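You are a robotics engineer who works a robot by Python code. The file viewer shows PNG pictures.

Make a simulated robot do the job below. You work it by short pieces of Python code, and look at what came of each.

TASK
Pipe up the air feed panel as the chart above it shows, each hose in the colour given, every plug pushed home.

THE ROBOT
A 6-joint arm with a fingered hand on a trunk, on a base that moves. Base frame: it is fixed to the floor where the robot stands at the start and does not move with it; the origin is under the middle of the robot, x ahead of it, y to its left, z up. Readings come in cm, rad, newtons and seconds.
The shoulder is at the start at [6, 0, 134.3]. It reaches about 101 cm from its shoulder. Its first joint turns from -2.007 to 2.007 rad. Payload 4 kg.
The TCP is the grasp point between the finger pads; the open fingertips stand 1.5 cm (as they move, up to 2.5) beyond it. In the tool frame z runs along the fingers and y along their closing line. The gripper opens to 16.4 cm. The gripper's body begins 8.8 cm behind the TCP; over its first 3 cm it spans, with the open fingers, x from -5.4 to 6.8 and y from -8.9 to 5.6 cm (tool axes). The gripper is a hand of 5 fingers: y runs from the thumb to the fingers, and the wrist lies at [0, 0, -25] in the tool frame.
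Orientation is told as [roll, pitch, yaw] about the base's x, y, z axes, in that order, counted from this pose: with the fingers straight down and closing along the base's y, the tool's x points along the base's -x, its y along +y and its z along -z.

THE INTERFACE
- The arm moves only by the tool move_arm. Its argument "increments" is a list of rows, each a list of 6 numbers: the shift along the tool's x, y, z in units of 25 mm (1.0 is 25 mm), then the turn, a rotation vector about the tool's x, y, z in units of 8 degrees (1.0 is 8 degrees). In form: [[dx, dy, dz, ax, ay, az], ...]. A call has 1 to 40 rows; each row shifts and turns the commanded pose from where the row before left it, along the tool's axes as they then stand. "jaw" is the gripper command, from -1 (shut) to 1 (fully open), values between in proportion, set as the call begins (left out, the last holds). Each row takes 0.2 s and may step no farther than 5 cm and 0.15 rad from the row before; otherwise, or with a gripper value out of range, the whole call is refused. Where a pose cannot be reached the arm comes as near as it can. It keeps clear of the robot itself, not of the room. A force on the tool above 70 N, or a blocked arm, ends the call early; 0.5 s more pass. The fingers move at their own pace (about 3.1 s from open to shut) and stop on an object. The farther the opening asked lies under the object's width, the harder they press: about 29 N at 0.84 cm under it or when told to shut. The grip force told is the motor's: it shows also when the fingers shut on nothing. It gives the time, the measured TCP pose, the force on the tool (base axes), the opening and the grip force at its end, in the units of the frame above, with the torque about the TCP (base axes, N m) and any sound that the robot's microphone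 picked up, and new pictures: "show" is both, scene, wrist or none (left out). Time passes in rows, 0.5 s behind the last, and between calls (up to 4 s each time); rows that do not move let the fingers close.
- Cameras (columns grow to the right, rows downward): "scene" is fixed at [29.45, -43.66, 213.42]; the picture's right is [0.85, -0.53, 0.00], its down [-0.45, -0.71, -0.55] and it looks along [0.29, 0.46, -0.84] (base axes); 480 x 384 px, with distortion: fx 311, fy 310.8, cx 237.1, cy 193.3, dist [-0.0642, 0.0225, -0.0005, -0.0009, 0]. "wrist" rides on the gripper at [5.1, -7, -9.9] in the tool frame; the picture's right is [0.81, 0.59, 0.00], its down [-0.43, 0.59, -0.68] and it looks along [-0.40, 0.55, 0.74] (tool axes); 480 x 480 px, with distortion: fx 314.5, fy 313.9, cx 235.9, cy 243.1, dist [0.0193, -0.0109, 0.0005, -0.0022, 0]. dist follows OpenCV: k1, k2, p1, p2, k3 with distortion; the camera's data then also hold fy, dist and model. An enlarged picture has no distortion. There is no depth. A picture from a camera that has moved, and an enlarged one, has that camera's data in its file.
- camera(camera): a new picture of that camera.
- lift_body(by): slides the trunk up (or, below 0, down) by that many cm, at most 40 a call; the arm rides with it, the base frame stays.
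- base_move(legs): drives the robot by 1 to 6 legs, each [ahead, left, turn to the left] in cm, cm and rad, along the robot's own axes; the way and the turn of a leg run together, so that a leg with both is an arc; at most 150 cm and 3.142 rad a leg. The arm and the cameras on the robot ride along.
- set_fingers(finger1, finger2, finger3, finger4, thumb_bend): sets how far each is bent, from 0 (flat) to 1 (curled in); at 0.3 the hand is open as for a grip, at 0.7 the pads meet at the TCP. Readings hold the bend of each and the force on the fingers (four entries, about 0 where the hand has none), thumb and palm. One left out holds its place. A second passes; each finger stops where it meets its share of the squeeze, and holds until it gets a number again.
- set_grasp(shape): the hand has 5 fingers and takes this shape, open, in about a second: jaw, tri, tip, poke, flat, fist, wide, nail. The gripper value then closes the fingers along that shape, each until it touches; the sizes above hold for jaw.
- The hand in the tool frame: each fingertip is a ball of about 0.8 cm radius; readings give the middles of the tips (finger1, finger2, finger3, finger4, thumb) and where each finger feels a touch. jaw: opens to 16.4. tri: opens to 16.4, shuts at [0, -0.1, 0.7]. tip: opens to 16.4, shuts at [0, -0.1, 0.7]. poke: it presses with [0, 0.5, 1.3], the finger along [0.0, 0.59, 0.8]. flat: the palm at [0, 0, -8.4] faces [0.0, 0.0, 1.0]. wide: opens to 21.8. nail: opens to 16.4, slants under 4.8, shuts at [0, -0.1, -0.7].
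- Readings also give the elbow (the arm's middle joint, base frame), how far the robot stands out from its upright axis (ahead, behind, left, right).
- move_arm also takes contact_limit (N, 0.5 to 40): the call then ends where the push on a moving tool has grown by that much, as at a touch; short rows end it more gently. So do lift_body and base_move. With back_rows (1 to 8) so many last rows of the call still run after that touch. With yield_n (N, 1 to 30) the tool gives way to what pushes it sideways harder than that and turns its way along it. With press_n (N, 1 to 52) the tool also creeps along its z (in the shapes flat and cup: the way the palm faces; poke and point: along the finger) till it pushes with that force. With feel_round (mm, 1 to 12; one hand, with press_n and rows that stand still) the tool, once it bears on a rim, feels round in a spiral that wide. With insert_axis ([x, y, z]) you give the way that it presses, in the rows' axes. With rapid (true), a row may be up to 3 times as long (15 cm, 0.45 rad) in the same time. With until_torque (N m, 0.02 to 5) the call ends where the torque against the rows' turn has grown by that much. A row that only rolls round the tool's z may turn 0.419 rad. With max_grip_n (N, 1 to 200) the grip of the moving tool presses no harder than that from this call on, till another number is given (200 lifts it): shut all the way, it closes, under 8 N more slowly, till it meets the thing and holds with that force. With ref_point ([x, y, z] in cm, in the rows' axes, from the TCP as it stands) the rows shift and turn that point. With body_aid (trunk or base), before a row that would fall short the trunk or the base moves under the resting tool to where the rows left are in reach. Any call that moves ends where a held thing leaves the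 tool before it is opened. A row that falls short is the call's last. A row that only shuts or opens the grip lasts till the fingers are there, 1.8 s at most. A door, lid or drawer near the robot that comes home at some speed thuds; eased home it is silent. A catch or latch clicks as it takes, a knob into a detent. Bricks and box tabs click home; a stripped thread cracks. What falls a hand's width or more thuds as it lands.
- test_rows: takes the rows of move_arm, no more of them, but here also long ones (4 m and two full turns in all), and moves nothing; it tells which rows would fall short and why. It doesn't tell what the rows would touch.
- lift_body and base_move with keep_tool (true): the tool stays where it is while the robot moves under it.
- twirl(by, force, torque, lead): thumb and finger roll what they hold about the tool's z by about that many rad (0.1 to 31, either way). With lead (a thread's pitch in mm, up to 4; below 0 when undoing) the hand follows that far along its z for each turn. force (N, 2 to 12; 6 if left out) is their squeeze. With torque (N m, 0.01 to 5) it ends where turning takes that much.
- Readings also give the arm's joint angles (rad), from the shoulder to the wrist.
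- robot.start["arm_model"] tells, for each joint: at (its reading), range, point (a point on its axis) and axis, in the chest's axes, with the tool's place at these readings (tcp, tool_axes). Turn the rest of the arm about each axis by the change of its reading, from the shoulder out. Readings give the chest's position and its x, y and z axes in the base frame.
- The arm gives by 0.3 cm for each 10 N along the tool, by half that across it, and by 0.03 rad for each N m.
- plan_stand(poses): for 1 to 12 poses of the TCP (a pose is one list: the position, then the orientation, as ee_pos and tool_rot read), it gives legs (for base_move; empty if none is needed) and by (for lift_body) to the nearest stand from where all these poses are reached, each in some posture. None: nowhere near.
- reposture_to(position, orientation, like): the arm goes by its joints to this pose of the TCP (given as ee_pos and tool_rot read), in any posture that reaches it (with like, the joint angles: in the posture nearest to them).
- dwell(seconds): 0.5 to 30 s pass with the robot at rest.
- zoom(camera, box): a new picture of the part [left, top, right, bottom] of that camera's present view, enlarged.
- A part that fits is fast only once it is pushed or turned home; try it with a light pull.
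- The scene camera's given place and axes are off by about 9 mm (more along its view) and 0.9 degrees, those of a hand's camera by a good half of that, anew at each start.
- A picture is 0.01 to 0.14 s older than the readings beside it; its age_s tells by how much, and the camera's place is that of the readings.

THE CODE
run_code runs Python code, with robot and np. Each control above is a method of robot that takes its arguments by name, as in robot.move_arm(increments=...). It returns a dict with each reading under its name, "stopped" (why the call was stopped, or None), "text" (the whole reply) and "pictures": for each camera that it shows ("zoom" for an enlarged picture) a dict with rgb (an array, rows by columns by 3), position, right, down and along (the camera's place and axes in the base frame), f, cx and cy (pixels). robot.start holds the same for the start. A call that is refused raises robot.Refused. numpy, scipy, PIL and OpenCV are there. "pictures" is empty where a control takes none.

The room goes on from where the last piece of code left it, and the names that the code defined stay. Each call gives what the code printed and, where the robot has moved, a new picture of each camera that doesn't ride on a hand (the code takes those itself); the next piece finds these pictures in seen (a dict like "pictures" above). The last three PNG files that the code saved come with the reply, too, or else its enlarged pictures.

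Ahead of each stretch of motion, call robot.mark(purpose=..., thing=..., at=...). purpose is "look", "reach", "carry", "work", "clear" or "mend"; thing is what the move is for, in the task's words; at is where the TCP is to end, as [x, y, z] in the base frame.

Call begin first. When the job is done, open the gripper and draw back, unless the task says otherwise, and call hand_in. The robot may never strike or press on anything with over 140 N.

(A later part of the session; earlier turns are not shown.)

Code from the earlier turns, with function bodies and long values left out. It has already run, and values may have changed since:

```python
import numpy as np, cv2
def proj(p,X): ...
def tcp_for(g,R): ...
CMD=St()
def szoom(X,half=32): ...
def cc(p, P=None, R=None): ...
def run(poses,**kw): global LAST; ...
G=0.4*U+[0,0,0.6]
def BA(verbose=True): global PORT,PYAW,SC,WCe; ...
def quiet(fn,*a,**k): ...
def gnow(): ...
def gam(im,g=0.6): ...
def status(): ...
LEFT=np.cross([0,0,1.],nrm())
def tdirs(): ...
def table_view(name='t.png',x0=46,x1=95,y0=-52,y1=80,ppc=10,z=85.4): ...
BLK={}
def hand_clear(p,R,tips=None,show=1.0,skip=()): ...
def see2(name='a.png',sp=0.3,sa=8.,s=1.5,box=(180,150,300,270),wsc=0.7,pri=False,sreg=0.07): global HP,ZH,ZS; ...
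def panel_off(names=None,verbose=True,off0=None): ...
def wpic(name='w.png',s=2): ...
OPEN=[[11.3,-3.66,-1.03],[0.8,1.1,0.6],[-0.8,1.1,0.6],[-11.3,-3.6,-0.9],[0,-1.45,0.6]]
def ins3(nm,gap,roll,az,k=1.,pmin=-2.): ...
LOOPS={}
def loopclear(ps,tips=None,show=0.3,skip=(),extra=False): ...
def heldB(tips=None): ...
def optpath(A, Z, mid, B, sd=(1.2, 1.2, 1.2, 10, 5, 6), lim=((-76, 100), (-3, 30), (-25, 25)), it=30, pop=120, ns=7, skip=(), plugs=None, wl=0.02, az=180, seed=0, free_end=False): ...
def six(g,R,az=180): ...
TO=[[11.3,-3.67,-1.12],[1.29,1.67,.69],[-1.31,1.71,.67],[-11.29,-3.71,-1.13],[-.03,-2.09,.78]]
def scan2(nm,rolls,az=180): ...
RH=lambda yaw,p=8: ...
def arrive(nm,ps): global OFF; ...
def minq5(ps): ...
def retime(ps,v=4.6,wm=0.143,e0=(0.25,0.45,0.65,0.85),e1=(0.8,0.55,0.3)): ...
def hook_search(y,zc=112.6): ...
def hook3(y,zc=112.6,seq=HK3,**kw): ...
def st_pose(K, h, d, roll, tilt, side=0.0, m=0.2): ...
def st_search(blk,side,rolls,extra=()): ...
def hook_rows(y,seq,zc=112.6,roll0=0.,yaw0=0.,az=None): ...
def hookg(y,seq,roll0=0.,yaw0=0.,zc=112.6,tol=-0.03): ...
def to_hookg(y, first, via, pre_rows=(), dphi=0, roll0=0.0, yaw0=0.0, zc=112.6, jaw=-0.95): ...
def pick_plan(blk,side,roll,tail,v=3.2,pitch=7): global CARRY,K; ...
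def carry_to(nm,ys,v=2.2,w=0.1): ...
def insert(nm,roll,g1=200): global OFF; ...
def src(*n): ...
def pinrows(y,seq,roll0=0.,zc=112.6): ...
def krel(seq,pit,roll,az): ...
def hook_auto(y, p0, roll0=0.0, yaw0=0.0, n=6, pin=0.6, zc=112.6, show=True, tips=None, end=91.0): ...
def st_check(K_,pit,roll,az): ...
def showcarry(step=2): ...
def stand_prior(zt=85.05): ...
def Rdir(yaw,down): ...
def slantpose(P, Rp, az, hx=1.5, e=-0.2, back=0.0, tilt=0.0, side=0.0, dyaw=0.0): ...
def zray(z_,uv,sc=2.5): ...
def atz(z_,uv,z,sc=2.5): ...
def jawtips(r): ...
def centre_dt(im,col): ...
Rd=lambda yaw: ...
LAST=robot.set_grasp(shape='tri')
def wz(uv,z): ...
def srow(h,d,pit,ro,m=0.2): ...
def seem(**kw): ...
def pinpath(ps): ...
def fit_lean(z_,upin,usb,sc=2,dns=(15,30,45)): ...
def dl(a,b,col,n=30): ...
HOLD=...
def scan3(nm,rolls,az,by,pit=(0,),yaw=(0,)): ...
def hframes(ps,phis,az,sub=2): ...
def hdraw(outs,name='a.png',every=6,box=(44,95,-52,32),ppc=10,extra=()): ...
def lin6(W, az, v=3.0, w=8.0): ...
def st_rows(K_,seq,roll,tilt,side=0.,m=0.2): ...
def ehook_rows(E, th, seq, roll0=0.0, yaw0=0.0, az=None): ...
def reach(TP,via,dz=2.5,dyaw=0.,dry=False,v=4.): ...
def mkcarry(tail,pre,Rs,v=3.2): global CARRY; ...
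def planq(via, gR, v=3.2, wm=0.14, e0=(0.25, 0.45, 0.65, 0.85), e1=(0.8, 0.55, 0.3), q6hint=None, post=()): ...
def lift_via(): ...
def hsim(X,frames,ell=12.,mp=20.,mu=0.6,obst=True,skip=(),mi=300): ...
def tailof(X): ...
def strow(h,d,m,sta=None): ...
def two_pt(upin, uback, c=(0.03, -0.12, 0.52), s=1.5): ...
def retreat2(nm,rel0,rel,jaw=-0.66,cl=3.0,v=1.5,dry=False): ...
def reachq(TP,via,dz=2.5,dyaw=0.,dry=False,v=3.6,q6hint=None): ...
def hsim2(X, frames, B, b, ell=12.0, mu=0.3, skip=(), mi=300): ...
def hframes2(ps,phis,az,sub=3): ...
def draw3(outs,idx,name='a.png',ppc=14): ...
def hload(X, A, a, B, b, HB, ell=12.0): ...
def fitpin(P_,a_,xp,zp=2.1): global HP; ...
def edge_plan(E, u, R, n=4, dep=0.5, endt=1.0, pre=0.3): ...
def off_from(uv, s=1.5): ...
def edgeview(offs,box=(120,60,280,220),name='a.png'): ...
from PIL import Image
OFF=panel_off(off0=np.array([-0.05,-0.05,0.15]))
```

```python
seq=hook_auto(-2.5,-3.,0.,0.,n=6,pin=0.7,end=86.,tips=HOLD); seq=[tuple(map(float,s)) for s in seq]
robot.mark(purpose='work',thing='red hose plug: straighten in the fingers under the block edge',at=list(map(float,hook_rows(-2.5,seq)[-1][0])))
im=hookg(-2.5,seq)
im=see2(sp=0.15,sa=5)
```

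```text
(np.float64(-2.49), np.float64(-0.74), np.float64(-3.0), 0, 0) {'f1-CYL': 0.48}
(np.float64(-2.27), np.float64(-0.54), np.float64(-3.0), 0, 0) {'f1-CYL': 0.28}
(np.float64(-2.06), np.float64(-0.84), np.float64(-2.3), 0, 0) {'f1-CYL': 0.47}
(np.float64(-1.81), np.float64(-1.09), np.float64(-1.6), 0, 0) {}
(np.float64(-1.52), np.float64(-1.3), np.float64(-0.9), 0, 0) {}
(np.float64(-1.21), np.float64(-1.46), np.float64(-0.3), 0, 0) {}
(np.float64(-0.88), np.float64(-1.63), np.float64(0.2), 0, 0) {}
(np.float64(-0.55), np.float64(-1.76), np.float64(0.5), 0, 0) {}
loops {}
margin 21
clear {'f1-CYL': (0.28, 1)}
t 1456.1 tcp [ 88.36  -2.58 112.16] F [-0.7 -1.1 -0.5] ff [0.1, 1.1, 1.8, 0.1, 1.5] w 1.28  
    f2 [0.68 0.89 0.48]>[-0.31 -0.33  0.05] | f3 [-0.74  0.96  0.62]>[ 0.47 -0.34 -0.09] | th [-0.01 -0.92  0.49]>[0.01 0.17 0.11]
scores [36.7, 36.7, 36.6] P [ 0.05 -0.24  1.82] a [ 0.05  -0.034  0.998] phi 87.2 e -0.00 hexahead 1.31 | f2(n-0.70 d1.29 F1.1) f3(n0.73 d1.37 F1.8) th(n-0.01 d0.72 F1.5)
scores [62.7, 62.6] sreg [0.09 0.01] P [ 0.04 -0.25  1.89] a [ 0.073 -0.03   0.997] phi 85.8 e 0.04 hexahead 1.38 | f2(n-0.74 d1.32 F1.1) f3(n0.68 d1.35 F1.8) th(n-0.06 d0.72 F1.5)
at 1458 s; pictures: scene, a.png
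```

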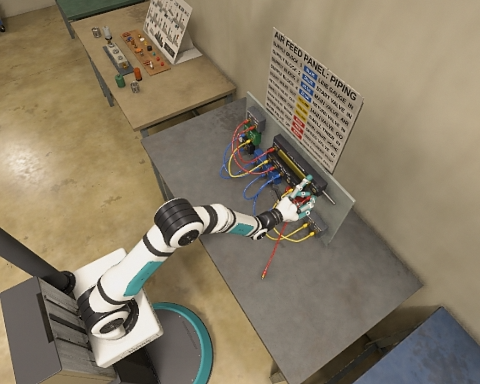

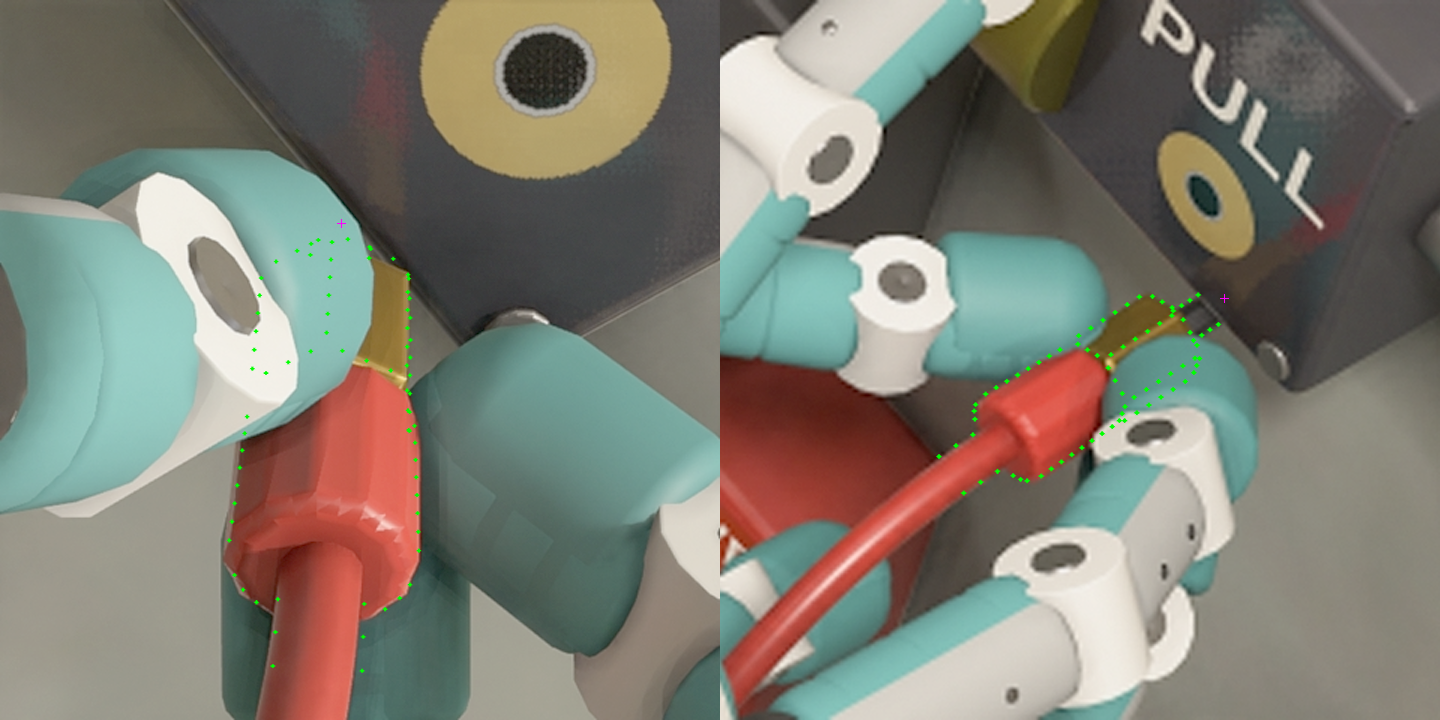

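```python
quiet(run,[(CMD.p.copy(),CMD.R.copy())]*2,jaw=-1,max_grip_n=16); status(); tdirs()
im=see2(sp=0.12,sa=4)
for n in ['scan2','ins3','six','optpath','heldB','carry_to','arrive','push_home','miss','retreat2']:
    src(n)
```

```text
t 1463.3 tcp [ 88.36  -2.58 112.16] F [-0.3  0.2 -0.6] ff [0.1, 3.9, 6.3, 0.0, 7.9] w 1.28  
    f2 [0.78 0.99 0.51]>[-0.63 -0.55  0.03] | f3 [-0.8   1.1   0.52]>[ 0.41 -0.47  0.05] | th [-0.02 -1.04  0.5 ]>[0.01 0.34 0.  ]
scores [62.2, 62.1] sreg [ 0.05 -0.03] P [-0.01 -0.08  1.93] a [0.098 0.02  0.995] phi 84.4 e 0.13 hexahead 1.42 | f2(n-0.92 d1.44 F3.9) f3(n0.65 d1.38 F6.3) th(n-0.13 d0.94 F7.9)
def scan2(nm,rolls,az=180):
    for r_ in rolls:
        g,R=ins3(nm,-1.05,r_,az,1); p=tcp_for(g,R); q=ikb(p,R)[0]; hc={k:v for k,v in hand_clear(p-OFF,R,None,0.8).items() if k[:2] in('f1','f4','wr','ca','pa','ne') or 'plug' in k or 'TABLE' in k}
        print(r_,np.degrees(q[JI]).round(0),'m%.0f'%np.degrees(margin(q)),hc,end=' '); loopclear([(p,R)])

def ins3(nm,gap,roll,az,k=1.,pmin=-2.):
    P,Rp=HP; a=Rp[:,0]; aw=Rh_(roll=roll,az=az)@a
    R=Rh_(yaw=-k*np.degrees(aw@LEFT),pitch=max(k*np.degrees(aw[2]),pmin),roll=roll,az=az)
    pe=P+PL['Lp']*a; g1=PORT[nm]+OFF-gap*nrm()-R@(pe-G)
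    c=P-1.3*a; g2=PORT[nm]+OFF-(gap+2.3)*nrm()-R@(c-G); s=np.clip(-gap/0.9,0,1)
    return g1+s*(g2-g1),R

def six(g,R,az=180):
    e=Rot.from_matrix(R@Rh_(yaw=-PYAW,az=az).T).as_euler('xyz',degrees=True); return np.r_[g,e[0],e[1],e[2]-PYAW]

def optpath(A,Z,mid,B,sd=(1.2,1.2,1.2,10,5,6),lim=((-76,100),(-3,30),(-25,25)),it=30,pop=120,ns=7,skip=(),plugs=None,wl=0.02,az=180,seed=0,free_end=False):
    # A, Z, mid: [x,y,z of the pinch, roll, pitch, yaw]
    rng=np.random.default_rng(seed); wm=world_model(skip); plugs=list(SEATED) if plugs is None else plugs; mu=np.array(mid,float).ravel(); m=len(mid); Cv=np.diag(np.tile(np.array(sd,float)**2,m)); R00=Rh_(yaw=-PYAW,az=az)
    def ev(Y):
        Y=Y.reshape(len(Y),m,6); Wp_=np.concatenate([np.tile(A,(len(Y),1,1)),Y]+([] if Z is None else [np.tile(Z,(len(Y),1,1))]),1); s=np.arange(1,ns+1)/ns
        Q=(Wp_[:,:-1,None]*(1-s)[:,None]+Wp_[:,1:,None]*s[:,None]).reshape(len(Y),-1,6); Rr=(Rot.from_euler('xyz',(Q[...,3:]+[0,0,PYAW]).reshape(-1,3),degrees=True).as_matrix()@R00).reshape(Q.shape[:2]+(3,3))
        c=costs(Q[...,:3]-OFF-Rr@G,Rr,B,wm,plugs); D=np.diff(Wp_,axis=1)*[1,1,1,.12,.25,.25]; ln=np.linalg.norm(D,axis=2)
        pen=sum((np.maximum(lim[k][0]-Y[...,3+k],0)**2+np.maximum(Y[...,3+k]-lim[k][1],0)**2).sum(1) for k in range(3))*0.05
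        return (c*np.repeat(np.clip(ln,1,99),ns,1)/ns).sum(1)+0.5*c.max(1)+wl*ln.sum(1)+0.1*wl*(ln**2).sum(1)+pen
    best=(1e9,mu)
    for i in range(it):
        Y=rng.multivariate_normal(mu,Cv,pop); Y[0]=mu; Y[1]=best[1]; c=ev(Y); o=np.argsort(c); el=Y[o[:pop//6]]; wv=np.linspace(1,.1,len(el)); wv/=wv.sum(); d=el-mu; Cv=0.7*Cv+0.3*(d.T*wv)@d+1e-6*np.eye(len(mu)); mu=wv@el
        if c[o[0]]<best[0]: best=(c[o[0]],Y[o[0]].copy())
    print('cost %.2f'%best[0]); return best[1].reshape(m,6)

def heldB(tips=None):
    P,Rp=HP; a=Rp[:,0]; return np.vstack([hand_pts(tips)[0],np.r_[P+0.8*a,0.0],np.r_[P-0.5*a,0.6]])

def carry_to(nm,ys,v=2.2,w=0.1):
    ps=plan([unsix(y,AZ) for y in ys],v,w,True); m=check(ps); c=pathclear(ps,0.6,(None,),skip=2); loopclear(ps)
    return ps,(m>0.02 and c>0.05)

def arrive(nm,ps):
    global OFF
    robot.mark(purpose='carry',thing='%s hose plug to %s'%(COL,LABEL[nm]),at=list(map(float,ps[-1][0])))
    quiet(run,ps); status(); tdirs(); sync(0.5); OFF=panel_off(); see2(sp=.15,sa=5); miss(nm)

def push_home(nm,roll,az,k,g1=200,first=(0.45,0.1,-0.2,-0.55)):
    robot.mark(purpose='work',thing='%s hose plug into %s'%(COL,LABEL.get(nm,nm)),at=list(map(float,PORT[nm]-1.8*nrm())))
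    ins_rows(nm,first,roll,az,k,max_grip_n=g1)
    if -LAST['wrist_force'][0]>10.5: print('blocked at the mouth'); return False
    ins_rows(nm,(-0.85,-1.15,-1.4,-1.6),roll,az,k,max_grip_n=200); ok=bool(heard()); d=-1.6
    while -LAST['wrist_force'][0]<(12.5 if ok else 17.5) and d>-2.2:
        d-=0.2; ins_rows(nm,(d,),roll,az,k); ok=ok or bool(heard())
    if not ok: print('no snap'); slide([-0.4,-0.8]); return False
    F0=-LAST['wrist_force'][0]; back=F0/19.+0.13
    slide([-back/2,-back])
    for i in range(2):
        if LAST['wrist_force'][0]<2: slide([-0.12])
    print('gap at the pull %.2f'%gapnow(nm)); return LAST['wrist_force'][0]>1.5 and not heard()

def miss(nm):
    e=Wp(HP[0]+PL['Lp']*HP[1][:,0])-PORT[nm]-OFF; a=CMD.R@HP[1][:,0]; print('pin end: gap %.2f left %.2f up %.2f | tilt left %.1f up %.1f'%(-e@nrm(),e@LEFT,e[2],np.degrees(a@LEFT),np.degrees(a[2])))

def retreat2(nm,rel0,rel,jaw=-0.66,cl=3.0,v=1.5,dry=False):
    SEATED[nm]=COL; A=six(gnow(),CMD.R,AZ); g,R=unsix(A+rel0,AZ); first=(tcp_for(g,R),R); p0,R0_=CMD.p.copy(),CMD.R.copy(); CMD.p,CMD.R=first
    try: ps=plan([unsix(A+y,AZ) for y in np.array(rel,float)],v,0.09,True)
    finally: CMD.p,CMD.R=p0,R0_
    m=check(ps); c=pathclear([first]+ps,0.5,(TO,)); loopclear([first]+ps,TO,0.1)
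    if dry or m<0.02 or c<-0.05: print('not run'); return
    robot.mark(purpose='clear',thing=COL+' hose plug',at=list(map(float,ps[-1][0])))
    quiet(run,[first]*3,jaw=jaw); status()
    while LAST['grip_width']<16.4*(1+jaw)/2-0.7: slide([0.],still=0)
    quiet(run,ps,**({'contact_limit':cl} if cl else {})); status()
at 1463 s; pictures: scene, a.png
```

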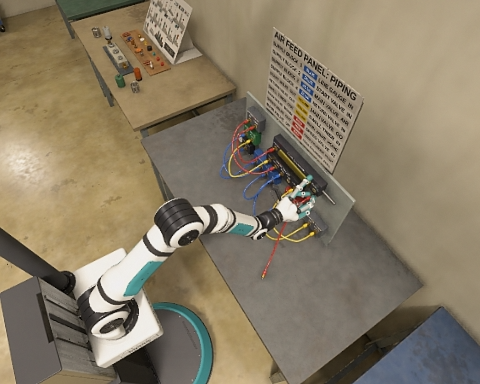

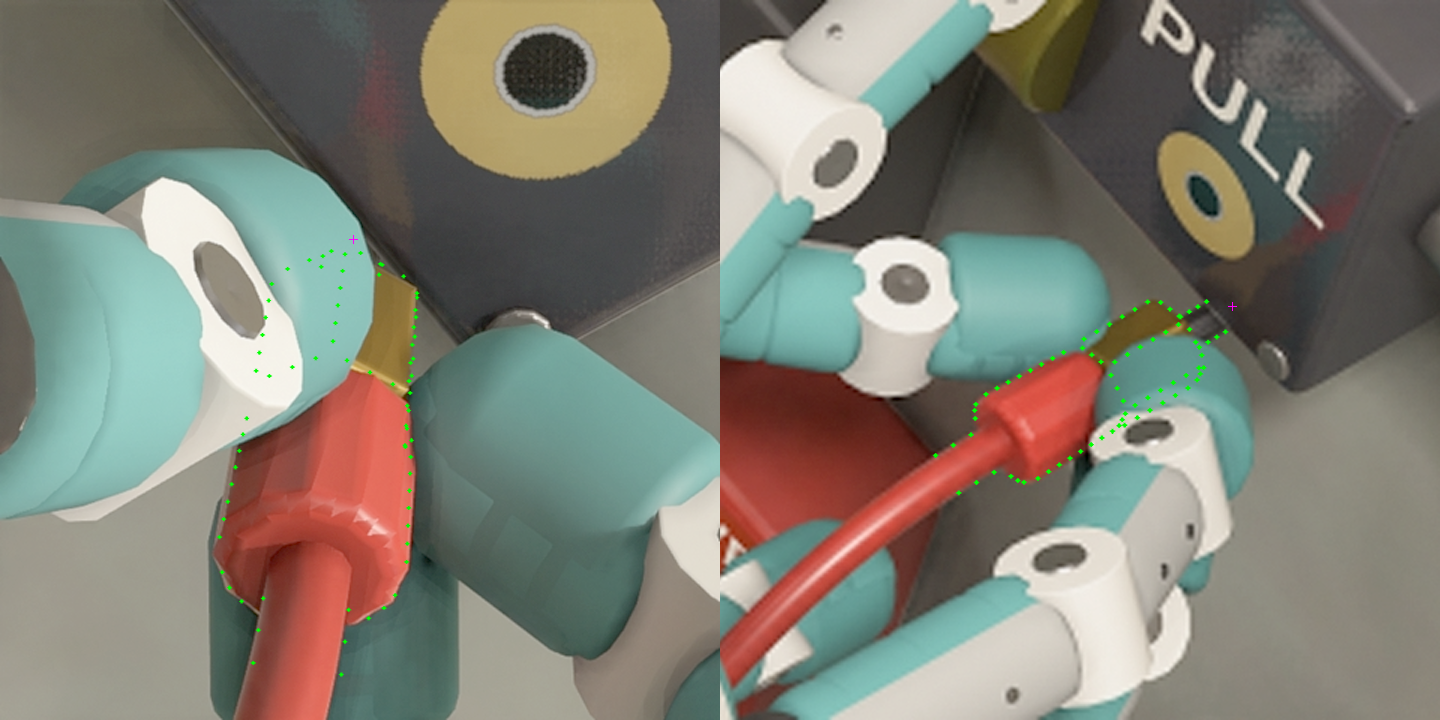

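```python
print(PORT['UP'], list(LOOPS))
OFF_h=OFF.copy(); OFF=np.array([-0.05,-0.05,0.1])
scan2('UP',[-110,-100,-95,-90,-85,-80,-75,-70,-65,-60,-55,-50,-45,-40,-30,-20,-10,0,10,20],0)
OFF=OFF_h
table_view('t.png',y0=-35,y1=45,ppc=14)
Image.fromarray(gam(cv2.resize(szoom(np.array([84,12,102.]),20)['rgb'],None,fx=1.8,fy=1.8,interpolation=cv2.INTER_CUBIC),.7)).save('b.png')
```

```text
[ 90.502  11.923 104.021] [('S1', 'GAUGE'), ('S4', 'RET_IN'), ('RET_OUT', 'DW_IN'), ('S2', 'START_IN'), ('S3', 'AIR'), ('START_OUT', 'GO'), ('DOWN', 'SPEED_IN'), ('SPEED_OUT', 'PUSH'), ('HOME', 'DW_OUT')]
-110 [-20.  61.  86.  29. -61. -36.] m20 {'f1-SUPPLY': -0.34, 'f2-plug AIR': 0.71} loops {'pa-AIR': (-1.94, 'row 0', 'palm', '9cm')}
-100 [-20.  60.  86.  30. -60. -26.] m21 {'f1-SUPPLY': 0.36} loops {'pa-AIR': (-1.78, 'row 0', 'palm', '9cm'), 'f4-HOME': (-0.23, 'row 0', 'f42', '6cm'), 'f1-AIR': (0.26, 'row 0', 'f12', '6cm')}
-95 [-20.  60.  86.  30. -59. -21.] m22 {} loops {'pa-AIR': (-1.69, 'row 0', 'palm', '9cm'), 'f4-HOME': (-0.6, 'row 0', 'f42', '6cm'), 'f1-AIR': (0.2, 'row 0', 'f12', '6cm')}
-90 [-20.  60.  87.  30. -59. -16.] m22 {'f1-MAIN': 0.23} loops {'pa-AIR': (-1.59, 'row 0', 'palm', '9cm'), 'f4-HOME': (-0.93, 'row 0', 'f42', '6cm'), 'f1-AIR': (0.25, 'row 0', 'f12', '6cm')}
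-85 [-20.  59.  87.  30. -58. -11.] m23 {'f1-MAIN': -0.33, 'f1-plug DOWN': 0.18} loops {'pa-AIR': (-1.49, 'row 0', 'palm', '9cm'), 'f4-HOME': (-1.0, 'row 0', 'f42', '6cm')}
-80 [-20.  59.  87.  30. -58.  -6.] m23 {'f1-plug DOWN': -0.6, 'f1-MAIN': -0.34} loops {'pa-AIR': (-1.38, 'row 0', 'palm', '9cm'), 'f4-HOME': (-0.75, 'row 0', 'f42', '6cm'), 'f1-DOWN': (-0.21, 'row 0', 'f11', '0cm')}
-75 [-20.  59.  87.  30. -57.  -1.] m24 {'f1-plug DOWN': -0.95, 'f1-MAIN': -0.34} loops {'pa-AIR': (-1.27, 'row 0', 'palm', '9cm'), 'f1-DOWN': (-0.87, 'row 0', 'f11', '0cm'), 'f4-HOME': (-0.37, 'row 0', 'f42', '7cm')}
-70 [-20.  58.  88.  29. -56.   4.] m25 {'f1-plug DOWN': -0.95, 'f1-MAIN': -0.34} loops {'pa-AIR': (-1.16, 'row 0', 'palm', '9cm'), 'f1-DOWN': (-0.57, 'row 0', 'f11', '0cm'), 'f4-HOME': (0.03, 'row 0', 'f42', '7cm')}
-65 [-20.  58.  88.  29. -56.   9.] m25 {'f1-MAIN': -0.34, 'f1-plug DOWN': -0.23} loops {'pa-AIR': (-1.05, 'row 0', 'palm', '9cm'), 'f1-DOWN': (0.19, 'row 0', 'f11', '0cm')}
-60 [-20.  58.  88.  29. -55.  14.] m26 {'f1-MAIN': -0.34, 'f1-plug DOWN': 0.57, 'f3-plug HOME': 0.65} loops {'pa-AIR': (-0.94, 'row 0', 'palm', '9cm')}
-55 [-20.  58.  88.  28. -55.  19.] m26 {'f1-MAIN': -0.34, 'f3-plug HOME': 0.34} loops {'pa-AIR': (-0.83, 'row 0', 'palm', '9cm'), 'th-AIR': (0.21, 'row 0', 'th2', '7cm')}
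-50 [-19.  57.  89.  28. -54.  25.] m27 {'f1-MAIN': -0.34, 'f3-plug HOME': 0.05} loops {'pa-AIR': (-0.72, 'row 0', 'palm', '9cm'), 'th-AIR': (-0.13, 'row 0', 'th2', '7cm')}
-45 [-19.  57.  89.  27. -54.  30.] m27 {'f1-MAIN': -0.34, 'f3-plug HOME': -0.21} loops {'pa-AIR': (-0.62, 'row 0', 'palm', '9cm'), 'th-AIR': (-0.47, 'row 0', 'th2', '7cm'), 'f3-HOME': (0.04, 'row 0', 'f31', '1cm')}
-40 [-19.  57.  89.  26. -53.  35.] m28 {'f3-plug HOME': -0.57, 'f1-MAIN': -0.28} loops {'th-AIR': (-0.82, 'row 0', 'th2', '7cm'), 'pa-AIR': (-0.51, 'row 0', 'palm', '9cm'), 'f3-HOME': (-0.31, 'row 0', 'f31', '1cm')}
-30 [-19.  57.  89.  25. -53.  46.] m28 {'f3-plug HOME': -1.06, 'f4-plug RET_IN': 0.01, 'th-plug AIR': 0.47} loops {'th-AIR': (-1.33, 'row 0', 'th2', '6cm'), 'f3-HOME': (-1.07, 'row 0', 'f31', '2cm'), 'pa-AIR': (-0.31, 'row 0', 'palm', '9cm')}
-20 [-18.  56.  90.  23. -52.  57.] m29 {'f3-plug HOME': -0.56, 'th-plug AIR': -0.23, 'f1-CYL': 0.19, 'f1-BARREL3': 0.36, 'f4-plug RET_IN': 0.62, 'f1-BARREL2': 0.76} loops {'th-AIR': (-1.15, 'row 0', 'th2', '5cm'), 'f3-HOME': (-1.12, 'row 0', 'f32', '4cm'), 'pa-AIR': (-0.13, 'row 0', 'palm', '9cm')}
-10 [-18.  56.  90.  21. -52.  68.] m29 {'th-plug AIR': -0.95, 'f1-BARREL3': -0.53, 'f1-CYL': -0.34, 'f1-BARREL2': -0.13, 'f3-plug HOME': 0.1, 'f1-BARREL': 0.42} loops {'th-AIR': (-1.07, 'row 0', 'th1', '2cm'), 'f3-HOME': (-0.83, 'row 0', 'f32', '5cm'), 'pa-AIR': (0.03, 'row 0', 'palm', '9cm')}
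0 [-17.  56.  90.  20. -52.  79.] m29 {'f1-BARREL3': -0.99, 'th-plug AIR': -0.83, 'f1-BARREL2': -0.76, 'f1-CYL': -0.34, 'f1-BARREL': -0.21, 'f3-plug HOME': 0.69} loops {'th-AIR': (-0.72, 'row 0', 'th1', '1cm'), 'f3-HOME': (-0.5, 'row 0', 'f32', '5cm'), 'pa-AIR': (0.16, 'row 0', 'palm', '9cm')}
10 [-17.  56.  91.  18. -53.  90.] m28 {'f1-BARREL2': -1.11, 'f1-BARREL3': -0.99, 'f1-BARREL': -0.56, 'f1-CYL': -0.34, 'th-plug AIR': -0.09, 'f2-plug HOME': 0.55} loops {'th-AIR': (0.03, 'row 0', 'th1', '1cm'), 'f3-HOME': (0.1, 'row 0', 'f32', '7cm'), 'pa-AIR': (0.27, 'row 0', 'palm', '9cm')}
20 [-16.  56.  91.  16. -53. 101.] m28 {'f1-BARREL2': -1.18, 'f1-BARREL3': -0.99, 'f1-BARREL': -0.63, 'f1-CYL': -0.34, 'f2-plug HOME': -0.14, 'th-plug AIR': 0.52} loops {'f2-HOME': (0.28, 'row 0', 'f21', '0cm')}
at 1470 s; pictures: t.png, b.png
```

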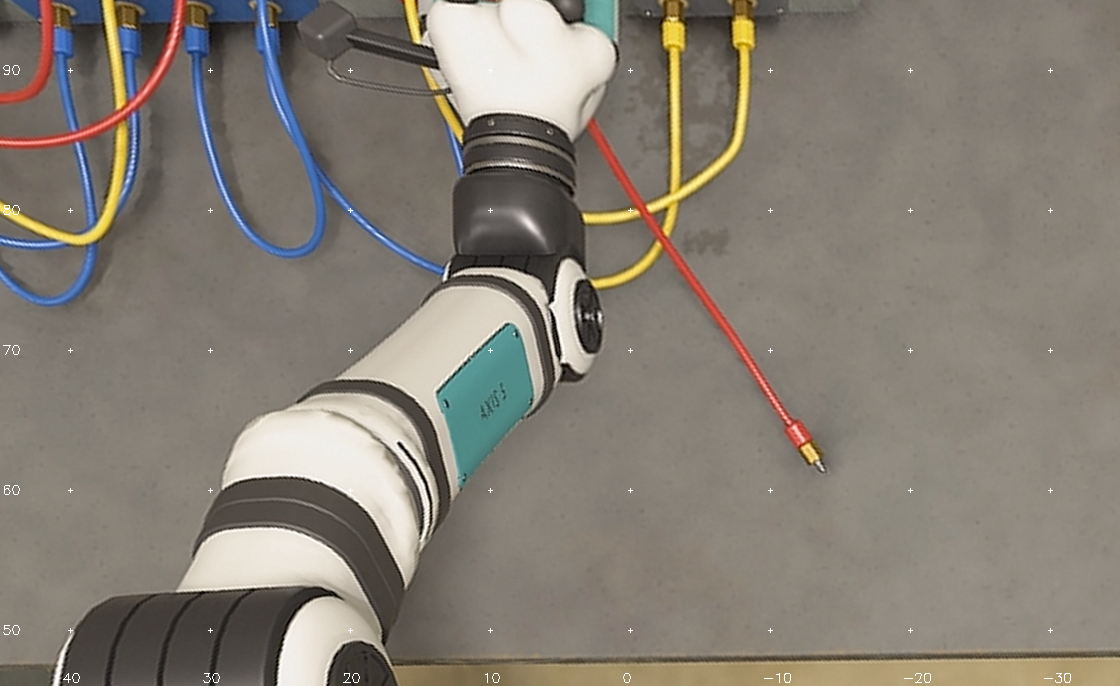

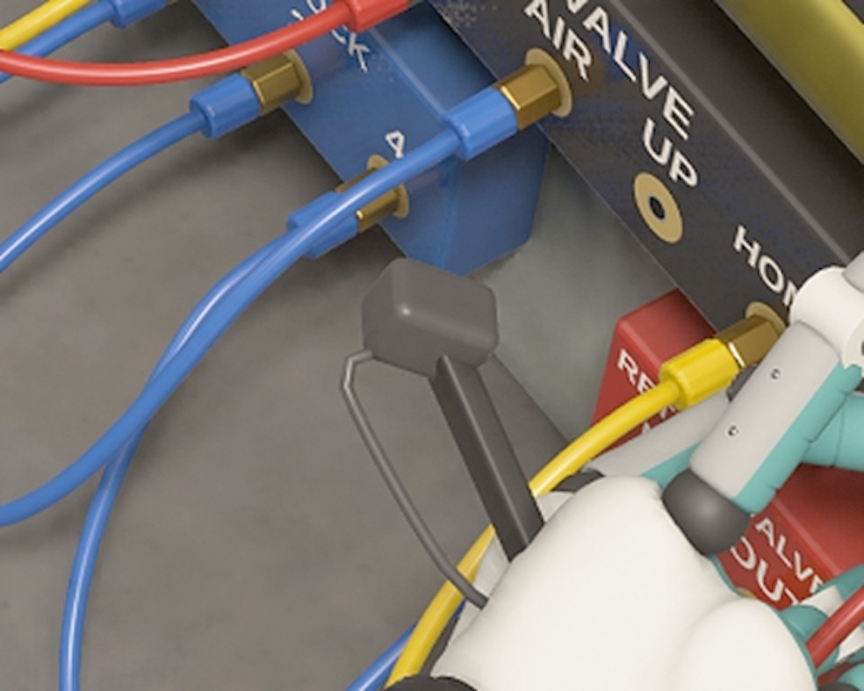

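```python
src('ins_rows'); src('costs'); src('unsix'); print(np.array(TO))
OFF_h=OFF.copy(); OFF=np.array([-0.05,-0.05,0.1])
for k in (0.,0.4):
  for r_ in (-64,-62,-60,-58,-56,-54):
    g,R=ins3('UP',-1.05,r_,0,k); p=tcp_for(g,R)
    print(k,r_,six(g,R,0).round(1),hand_clear(p-OFF,R,None,0.8),'| open',hand_clear(p-OFF,R,TO,0.8),end=' '); loopclear([(p,R)])
OFF=OFF_h
```

```text
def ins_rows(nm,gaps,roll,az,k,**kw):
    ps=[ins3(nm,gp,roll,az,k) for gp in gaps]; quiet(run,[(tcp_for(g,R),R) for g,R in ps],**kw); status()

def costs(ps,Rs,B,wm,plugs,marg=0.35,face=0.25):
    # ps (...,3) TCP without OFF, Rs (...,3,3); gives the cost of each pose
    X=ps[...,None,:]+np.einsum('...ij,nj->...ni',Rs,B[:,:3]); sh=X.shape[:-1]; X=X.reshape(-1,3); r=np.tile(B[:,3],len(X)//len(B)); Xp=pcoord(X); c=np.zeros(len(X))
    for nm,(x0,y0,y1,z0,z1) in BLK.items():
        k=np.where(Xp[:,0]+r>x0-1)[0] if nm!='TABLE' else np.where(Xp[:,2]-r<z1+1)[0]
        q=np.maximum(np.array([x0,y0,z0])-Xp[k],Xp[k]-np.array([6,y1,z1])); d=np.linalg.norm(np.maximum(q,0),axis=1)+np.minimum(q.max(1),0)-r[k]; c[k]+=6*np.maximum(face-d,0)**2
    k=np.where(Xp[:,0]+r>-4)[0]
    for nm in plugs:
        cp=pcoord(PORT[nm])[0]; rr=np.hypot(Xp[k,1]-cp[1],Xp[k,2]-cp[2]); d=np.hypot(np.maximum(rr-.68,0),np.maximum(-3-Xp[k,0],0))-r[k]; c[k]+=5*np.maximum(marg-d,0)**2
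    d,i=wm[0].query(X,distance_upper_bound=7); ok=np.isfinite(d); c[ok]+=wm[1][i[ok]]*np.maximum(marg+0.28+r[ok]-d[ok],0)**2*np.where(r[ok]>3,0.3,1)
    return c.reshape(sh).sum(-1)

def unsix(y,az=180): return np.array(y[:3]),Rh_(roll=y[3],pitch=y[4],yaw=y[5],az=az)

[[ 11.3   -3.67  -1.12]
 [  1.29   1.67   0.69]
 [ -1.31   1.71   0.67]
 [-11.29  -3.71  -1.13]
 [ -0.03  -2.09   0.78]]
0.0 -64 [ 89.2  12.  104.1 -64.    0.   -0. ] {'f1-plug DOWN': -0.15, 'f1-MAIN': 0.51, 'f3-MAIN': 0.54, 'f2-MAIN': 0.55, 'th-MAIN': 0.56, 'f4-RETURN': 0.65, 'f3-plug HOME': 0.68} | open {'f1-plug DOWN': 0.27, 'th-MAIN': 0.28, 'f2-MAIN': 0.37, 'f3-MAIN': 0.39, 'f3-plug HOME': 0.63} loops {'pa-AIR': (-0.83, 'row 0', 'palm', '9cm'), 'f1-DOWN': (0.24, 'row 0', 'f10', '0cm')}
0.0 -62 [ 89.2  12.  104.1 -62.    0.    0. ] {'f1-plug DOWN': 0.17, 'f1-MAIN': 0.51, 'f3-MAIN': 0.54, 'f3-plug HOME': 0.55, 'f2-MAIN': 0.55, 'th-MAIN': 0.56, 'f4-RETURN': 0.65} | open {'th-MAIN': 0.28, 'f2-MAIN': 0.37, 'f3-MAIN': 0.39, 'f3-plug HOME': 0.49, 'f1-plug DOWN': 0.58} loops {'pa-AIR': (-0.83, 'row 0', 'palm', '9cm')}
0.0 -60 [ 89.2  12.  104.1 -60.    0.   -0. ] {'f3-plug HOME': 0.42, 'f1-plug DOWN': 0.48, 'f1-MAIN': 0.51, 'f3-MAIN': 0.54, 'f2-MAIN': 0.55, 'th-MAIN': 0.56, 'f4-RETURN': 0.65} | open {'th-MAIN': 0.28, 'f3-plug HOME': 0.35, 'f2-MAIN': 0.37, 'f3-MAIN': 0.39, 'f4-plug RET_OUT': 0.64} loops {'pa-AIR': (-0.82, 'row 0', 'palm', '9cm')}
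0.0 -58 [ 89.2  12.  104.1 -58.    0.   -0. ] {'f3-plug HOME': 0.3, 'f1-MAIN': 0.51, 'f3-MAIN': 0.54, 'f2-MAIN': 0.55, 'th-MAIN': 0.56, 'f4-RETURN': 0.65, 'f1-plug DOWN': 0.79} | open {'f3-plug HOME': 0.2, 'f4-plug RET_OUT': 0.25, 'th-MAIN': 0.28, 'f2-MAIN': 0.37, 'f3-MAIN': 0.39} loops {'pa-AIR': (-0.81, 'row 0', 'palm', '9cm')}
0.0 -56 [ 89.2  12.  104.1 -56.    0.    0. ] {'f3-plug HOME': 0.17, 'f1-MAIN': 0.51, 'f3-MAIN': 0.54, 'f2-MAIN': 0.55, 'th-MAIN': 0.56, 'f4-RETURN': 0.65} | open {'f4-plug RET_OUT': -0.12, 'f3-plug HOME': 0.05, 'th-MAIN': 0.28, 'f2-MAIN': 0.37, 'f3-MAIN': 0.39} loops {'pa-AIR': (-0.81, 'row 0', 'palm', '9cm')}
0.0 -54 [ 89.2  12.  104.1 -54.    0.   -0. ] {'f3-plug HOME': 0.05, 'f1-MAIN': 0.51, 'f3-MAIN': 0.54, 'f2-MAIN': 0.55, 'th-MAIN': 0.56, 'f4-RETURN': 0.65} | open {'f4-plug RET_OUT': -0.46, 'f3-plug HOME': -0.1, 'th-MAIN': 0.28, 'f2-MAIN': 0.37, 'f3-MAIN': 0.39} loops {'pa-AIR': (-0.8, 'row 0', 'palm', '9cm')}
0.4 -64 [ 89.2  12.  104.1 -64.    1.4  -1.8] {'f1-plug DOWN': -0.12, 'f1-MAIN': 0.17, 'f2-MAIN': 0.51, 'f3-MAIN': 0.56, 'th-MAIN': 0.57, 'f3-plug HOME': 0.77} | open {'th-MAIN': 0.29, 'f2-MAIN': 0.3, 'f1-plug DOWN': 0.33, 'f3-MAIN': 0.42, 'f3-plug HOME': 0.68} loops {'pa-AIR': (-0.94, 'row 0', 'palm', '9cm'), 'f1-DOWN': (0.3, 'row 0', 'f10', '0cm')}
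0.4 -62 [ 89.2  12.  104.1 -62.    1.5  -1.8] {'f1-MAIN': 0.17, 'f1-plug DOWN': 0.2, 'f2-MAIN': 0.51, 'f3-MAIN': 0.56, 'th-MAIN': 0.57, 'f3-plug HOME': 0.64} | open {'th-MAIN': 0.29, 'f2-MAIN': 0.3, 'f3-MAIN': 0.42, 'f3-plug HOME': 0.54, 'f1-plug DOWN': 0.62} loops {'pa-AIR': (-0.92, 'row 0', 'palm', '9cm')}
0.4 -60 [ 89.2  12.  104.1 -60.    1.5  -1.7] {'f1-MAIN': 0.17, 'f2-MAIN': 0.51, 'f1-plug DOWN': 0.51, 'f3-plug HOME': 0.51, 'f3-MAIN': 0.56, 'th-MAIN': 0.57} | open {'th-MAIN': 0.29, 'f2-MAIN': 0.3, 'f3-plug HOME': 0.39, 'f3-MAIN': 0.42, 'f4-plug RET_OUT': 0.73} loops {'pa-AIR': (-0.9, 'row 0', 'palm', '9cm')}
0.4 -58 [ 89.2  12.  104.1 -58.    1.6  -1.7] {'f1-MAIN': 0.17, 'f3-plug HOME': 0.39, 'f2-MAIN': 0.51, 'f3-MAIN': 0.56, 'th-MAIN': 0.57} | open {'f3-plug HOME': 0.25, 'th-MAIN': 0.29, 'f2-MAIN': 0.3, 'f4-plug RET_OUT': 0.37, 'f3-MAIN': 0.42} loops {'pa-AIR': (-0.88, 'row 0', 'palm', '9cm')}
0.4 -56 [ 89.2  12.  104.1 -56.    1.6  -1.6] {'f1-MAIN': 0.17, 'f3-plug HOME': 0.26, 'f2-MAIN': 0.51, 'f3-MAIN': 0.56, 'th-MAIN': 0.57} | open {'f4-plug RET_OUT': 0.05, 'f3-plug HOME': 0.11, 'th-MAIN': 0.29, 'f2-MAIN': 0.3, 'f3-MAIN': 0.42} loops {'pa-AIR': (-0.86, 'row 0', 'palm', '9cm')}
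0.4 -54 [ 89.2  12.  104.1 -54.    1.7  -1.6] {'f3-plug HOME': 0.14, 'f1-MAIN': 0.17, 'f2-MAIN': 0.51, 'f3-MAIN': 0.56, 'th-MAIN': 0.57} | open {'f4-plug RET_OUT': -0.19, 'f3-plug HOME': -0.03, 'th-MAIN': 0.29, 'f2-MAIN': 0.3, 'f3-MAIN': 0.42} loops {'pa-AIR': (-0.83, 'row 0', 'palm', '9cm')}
at 1470 s; pictures: none, as the robot has not moved
```

```python
ROLL=-60.; KK=0.25; NM='UP'
A0=six(gnow(),CMD.R,0); A=A0+[-1.6,0,-0.1,0,0,0]; print(A0.round(2))
OFF=np.array([-0.03,0.0,0.1])
Zs=six(*ins3('UP',1.0,ROLL,0,KK),0); print(Zs.round(2))
res=[]
for seed,mids in enumerate([[[85,3,113,-25,8,0],[83,10,111,-55,10,0],[83,12,105.5,-60,5,0]],[[84,5,113,-20,10,0],[82,11.5,110,-45,12,0],[83,12,105,-58,5,0]],[[83,3,112,-30,10,0],[80,9,108,-55,14,0],[82,12,104.5,-60,6,0]]]):
    M=optpath(A,Zs,mids,heldB(),az=0,lim=((-95,20),(-3,25),(-15,15)),seed=seed,it=35); print(M.round(1)); res.append(M)
    ps,ok=carry_to(NM,[A]+list(M)+[Zs]); print(ok)
```

```text
[ 88.98  -2.37 112.15  -0.     0.5    0.  ]
[ 87.16  11.92 104.   -60.     0.95  -1.08]
cost 1.22
[[ 86.6   1.  110.6 -26.4   2.6   1.5]
 [ 86.    4.  109.  -49.6   4.    2. ]
 [ 85.3   7.  107.3 -73.4   6.1   3.3]]
rows 19 margin 20 deg, max dq 0.10, min|q5| 54, end q [-19.  57.  93.  22. -61.  19.]
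clear {'f1-plug DOWN': (0.57, 18)}
loops {'f4-HOME': (-0.66, 'row 17', 'f42', '9cm'), 'pa-AIR': (-0.0, 'row 18', 'palm', '11cm')}
True
cost 0.79
[[ 83.7   3.5 112.7   7.4  12.2  -2.1]
 [ 83.9   6.1 111.1   0.2  13.8  -1.1]
 [ 85.    8.8 107.1 -23.3   5.6  -4.2]]
rows 19 margin 20 deg, max dq 0.10, min|q5| 42, end q [-19.  57.  93.  22. -61.  19.]
clear {'f3-plug HOME': (0.31, 15), 'f1-plug DOWN': (0.57, 18)}
loops {'pa-AIR': (-0.0, 'row 18', 'palm', '11cm'), 'th-AIR': (0.16, 'row 15', 'th2', '9cm')}
True
cost 1.22
[[ 86.7   0.5 110.4 -23.3   2.1   1.5]
 [ 85.9   3.8 108.9 -48.5   4.6   2.8]
 [ 85.3   7.  107.3 -73.4   6.4   3.6]]
rows 19 margin 20 deg, max dq 0.10, min|q5| 54, end q [-19.  57.  93.  22. -61.  19.]
clear {'f1-plug DOWN': (0.57, 18)}
loops {'f4-HOME': (-0.66, 'row 17', 'f42', '9cm'), 'pa-AIR': (-0.0, 'row 18', 'palm', '11cm')}
True
at 1470 s; pictures: none, as the robot has not moved
```

```python
M=res[1].copy(); M[0,3]=0; M[1,3]=-3
ps,ok=carry_to(NM,[A]+list(M)+[Zs]); print(ok)
if ok: arrive(NM,ps); wpic()
```

```text
rows 18 margin 20 deg, max dq 0.10, min|q5| 42, end q [-19.  57.  93.  22. -61.  19.]
clear {'f3-plug HOME': (0.23, 14), 'f1-plug DOWN': (0.57, 17)}
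loops {'pa-AIR': (-0.0, 'row 17', 'palm', '11cm'), 'th-AIR': (0.08, 'row 14', 'th2', '9cm'), 'f4-HOME': (0.19, 'row 5', 'f40', '6cm')}
True
t 1473.7 tcp [ 86.55  11.82 104.18] F [ 0.2 -0.3 -0.2] ff [0.0, 8.0, 8.6, 0.0, 13.5] w 1.11  
    f2 [0.68 0.92 0.45]>[-0.34 -0.28  0.24] | f3 [-0.81  0.98  0.64]>[ 0.45 -0.31 -0.16] | th [-0.04 -1.1   0.6 ]>[-0.01  0.54 -0.1 ]
no rings seen
scores [50.2, 50.1] sreg [ 0.01 -0.04] P [ 0.12 -0.06  1.92] a [0.141 0.019 0.99 ] phi 81.9 e 0.02 hexahead 1.36 | f2(n-0.76 d1.26 F8.0) f3(n0.74 d1.30 F8.6) th(n-0.02 d1.01 F13.5)
pin end: gap 1.03 left 0.09 up 0.12 | tilt left 5.4 up 4.0
at 1474 s; pictures: scene, a.png, w.png
```

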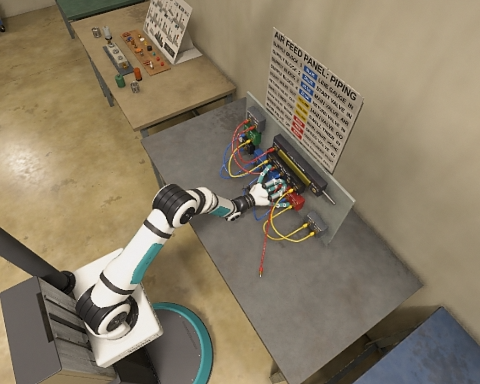

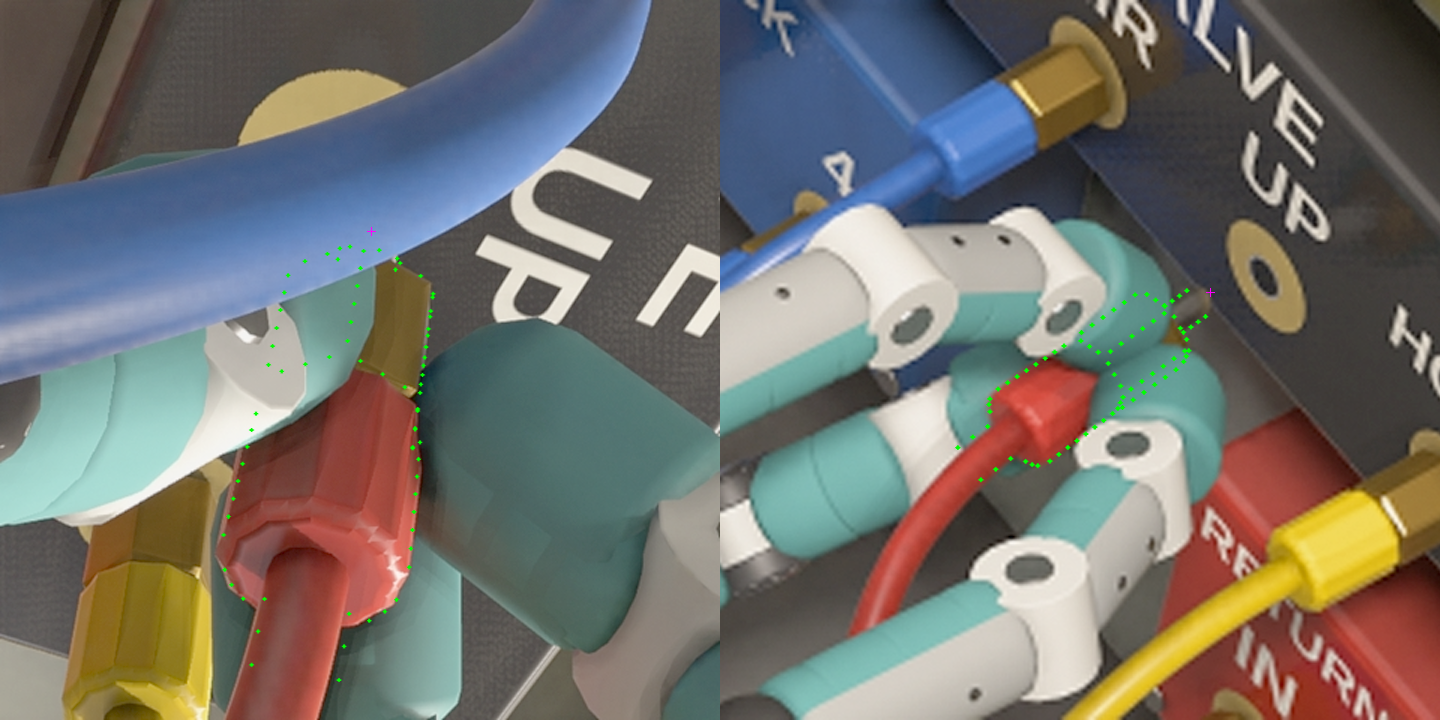

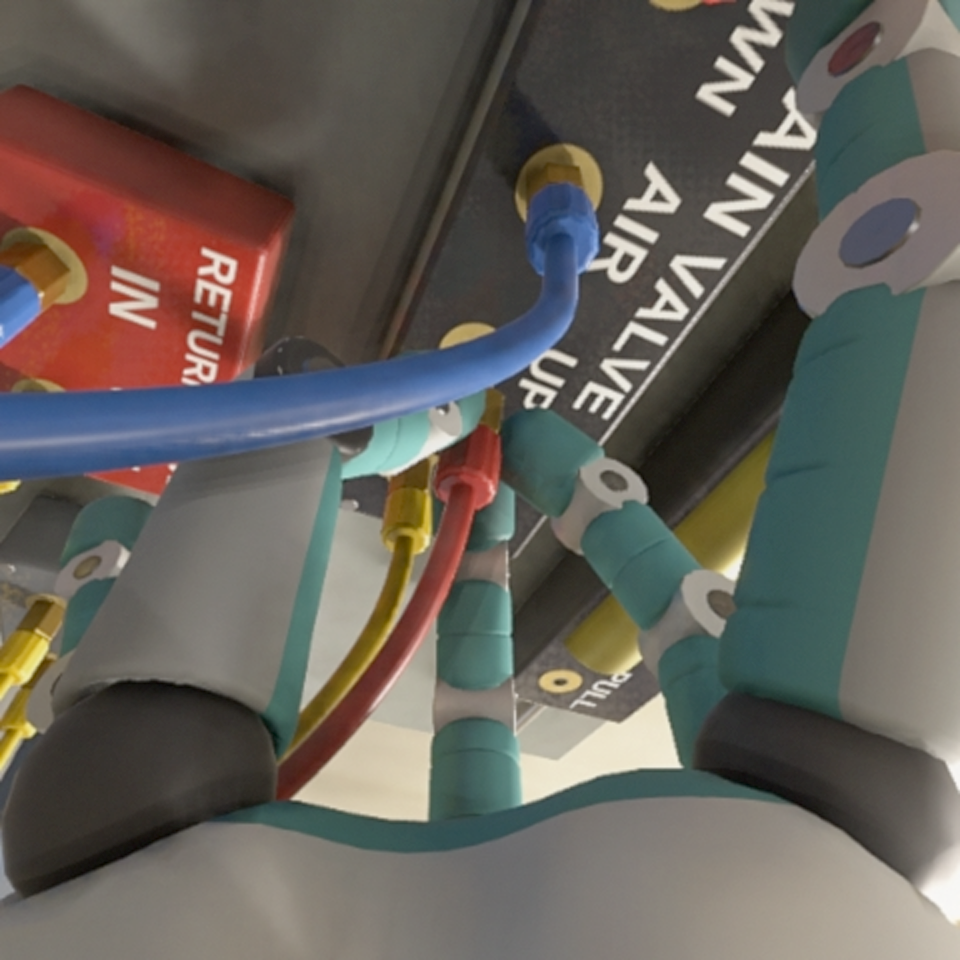

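```python
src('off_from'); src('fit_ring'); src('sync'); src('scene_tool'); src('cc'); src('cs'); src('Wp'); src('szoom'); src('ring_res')
def ringpic(z_,Xs,s=1.5):
    im=gam(cv2.resize(z_['rgb'],None,fx=s,fy=s,interpolation=cv2.INTER_CUBIC),.7)
    for X in Xs:
        t=np.linspace(0,2*np.pi,40,endpoint=False); Pc=X+0.95*(np.outer(np.cos(t),LEFT)+np.outer(np.sin(t),[0,0,1.]))
        for u in proj(z_,np.vstack([Pc,X])): cv2.circle(im,tuple(((u+.5)*s-.5).round().astype(int)),1,(0,255,0),-1)
    return im
z1=cc(robot.zoom(camera='wrist',box=[205,60,325,180])['pictures']['zoom']); z2=cc(robot.zoom(camera='wrist',box=[0,90,120,210])['pictures']['zoom'])
Image.fromarray(np.hstack([ringpic(z1,[PORT['UP']+OFF,PORT['AIR']+OFF]),ringpic(z2,[PORT['RET_IN']+OFF,PORT['RET_OUT']+OFF])])).save('a.png'); print(OFF)
```

```text
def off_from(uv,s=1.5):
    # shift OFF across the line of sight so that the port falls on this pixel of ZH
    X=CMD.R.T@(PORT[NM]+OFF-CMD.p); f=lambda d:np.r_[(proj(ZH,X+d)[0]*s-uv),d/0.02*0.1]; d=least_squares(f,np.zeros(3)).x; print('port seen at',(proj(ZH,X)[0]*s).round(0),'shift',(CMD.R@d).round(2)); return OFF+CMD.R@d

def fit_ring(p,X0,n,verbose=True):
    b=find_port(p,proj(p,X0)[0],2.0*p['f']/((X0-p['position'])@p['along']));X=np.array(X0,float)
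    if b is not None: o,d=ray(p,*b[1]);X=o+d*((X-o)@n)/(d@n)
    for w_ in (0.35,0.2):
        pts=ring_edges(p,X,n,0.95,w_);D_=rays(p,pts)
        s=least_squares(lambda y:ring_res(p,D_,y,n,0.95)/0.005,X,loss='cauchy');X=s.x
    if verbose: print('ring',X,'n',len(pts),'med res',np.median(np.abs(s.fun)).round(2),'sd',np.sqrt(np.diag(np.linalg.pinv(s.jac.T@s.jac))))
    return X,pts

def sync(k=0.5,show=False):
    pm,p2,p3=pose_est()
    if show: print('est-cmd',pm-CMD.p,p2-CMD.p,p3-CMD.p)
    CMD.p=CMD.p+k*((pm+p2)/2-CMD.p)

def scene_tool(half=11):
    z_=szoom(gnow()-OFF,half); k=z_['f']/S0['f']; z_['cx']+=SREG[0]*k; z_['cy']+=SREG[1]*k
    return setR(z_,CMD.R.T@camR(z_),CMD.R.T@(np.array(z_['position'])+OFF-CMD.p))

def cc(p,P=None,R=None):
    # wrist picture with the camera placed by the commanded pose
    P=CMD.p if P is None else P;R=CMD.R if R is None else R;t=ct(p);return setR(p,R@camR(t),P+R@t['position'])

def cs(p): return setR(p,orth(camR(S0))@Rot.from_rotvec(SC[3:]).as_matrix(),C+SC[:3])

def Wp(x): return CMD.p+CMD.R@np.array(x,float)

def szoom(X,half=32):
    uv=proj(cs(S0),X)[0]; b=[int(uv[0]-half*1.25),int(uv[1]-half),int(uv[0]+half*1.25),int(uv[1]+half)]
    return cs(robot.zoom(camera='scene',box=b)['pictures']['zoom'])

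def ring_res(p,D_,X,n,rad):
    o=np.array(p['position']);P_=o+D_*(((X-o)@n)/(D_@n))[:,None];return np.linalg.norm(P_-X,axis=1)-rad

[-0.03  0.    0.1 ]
at 1474 s; pictures: a.png
```

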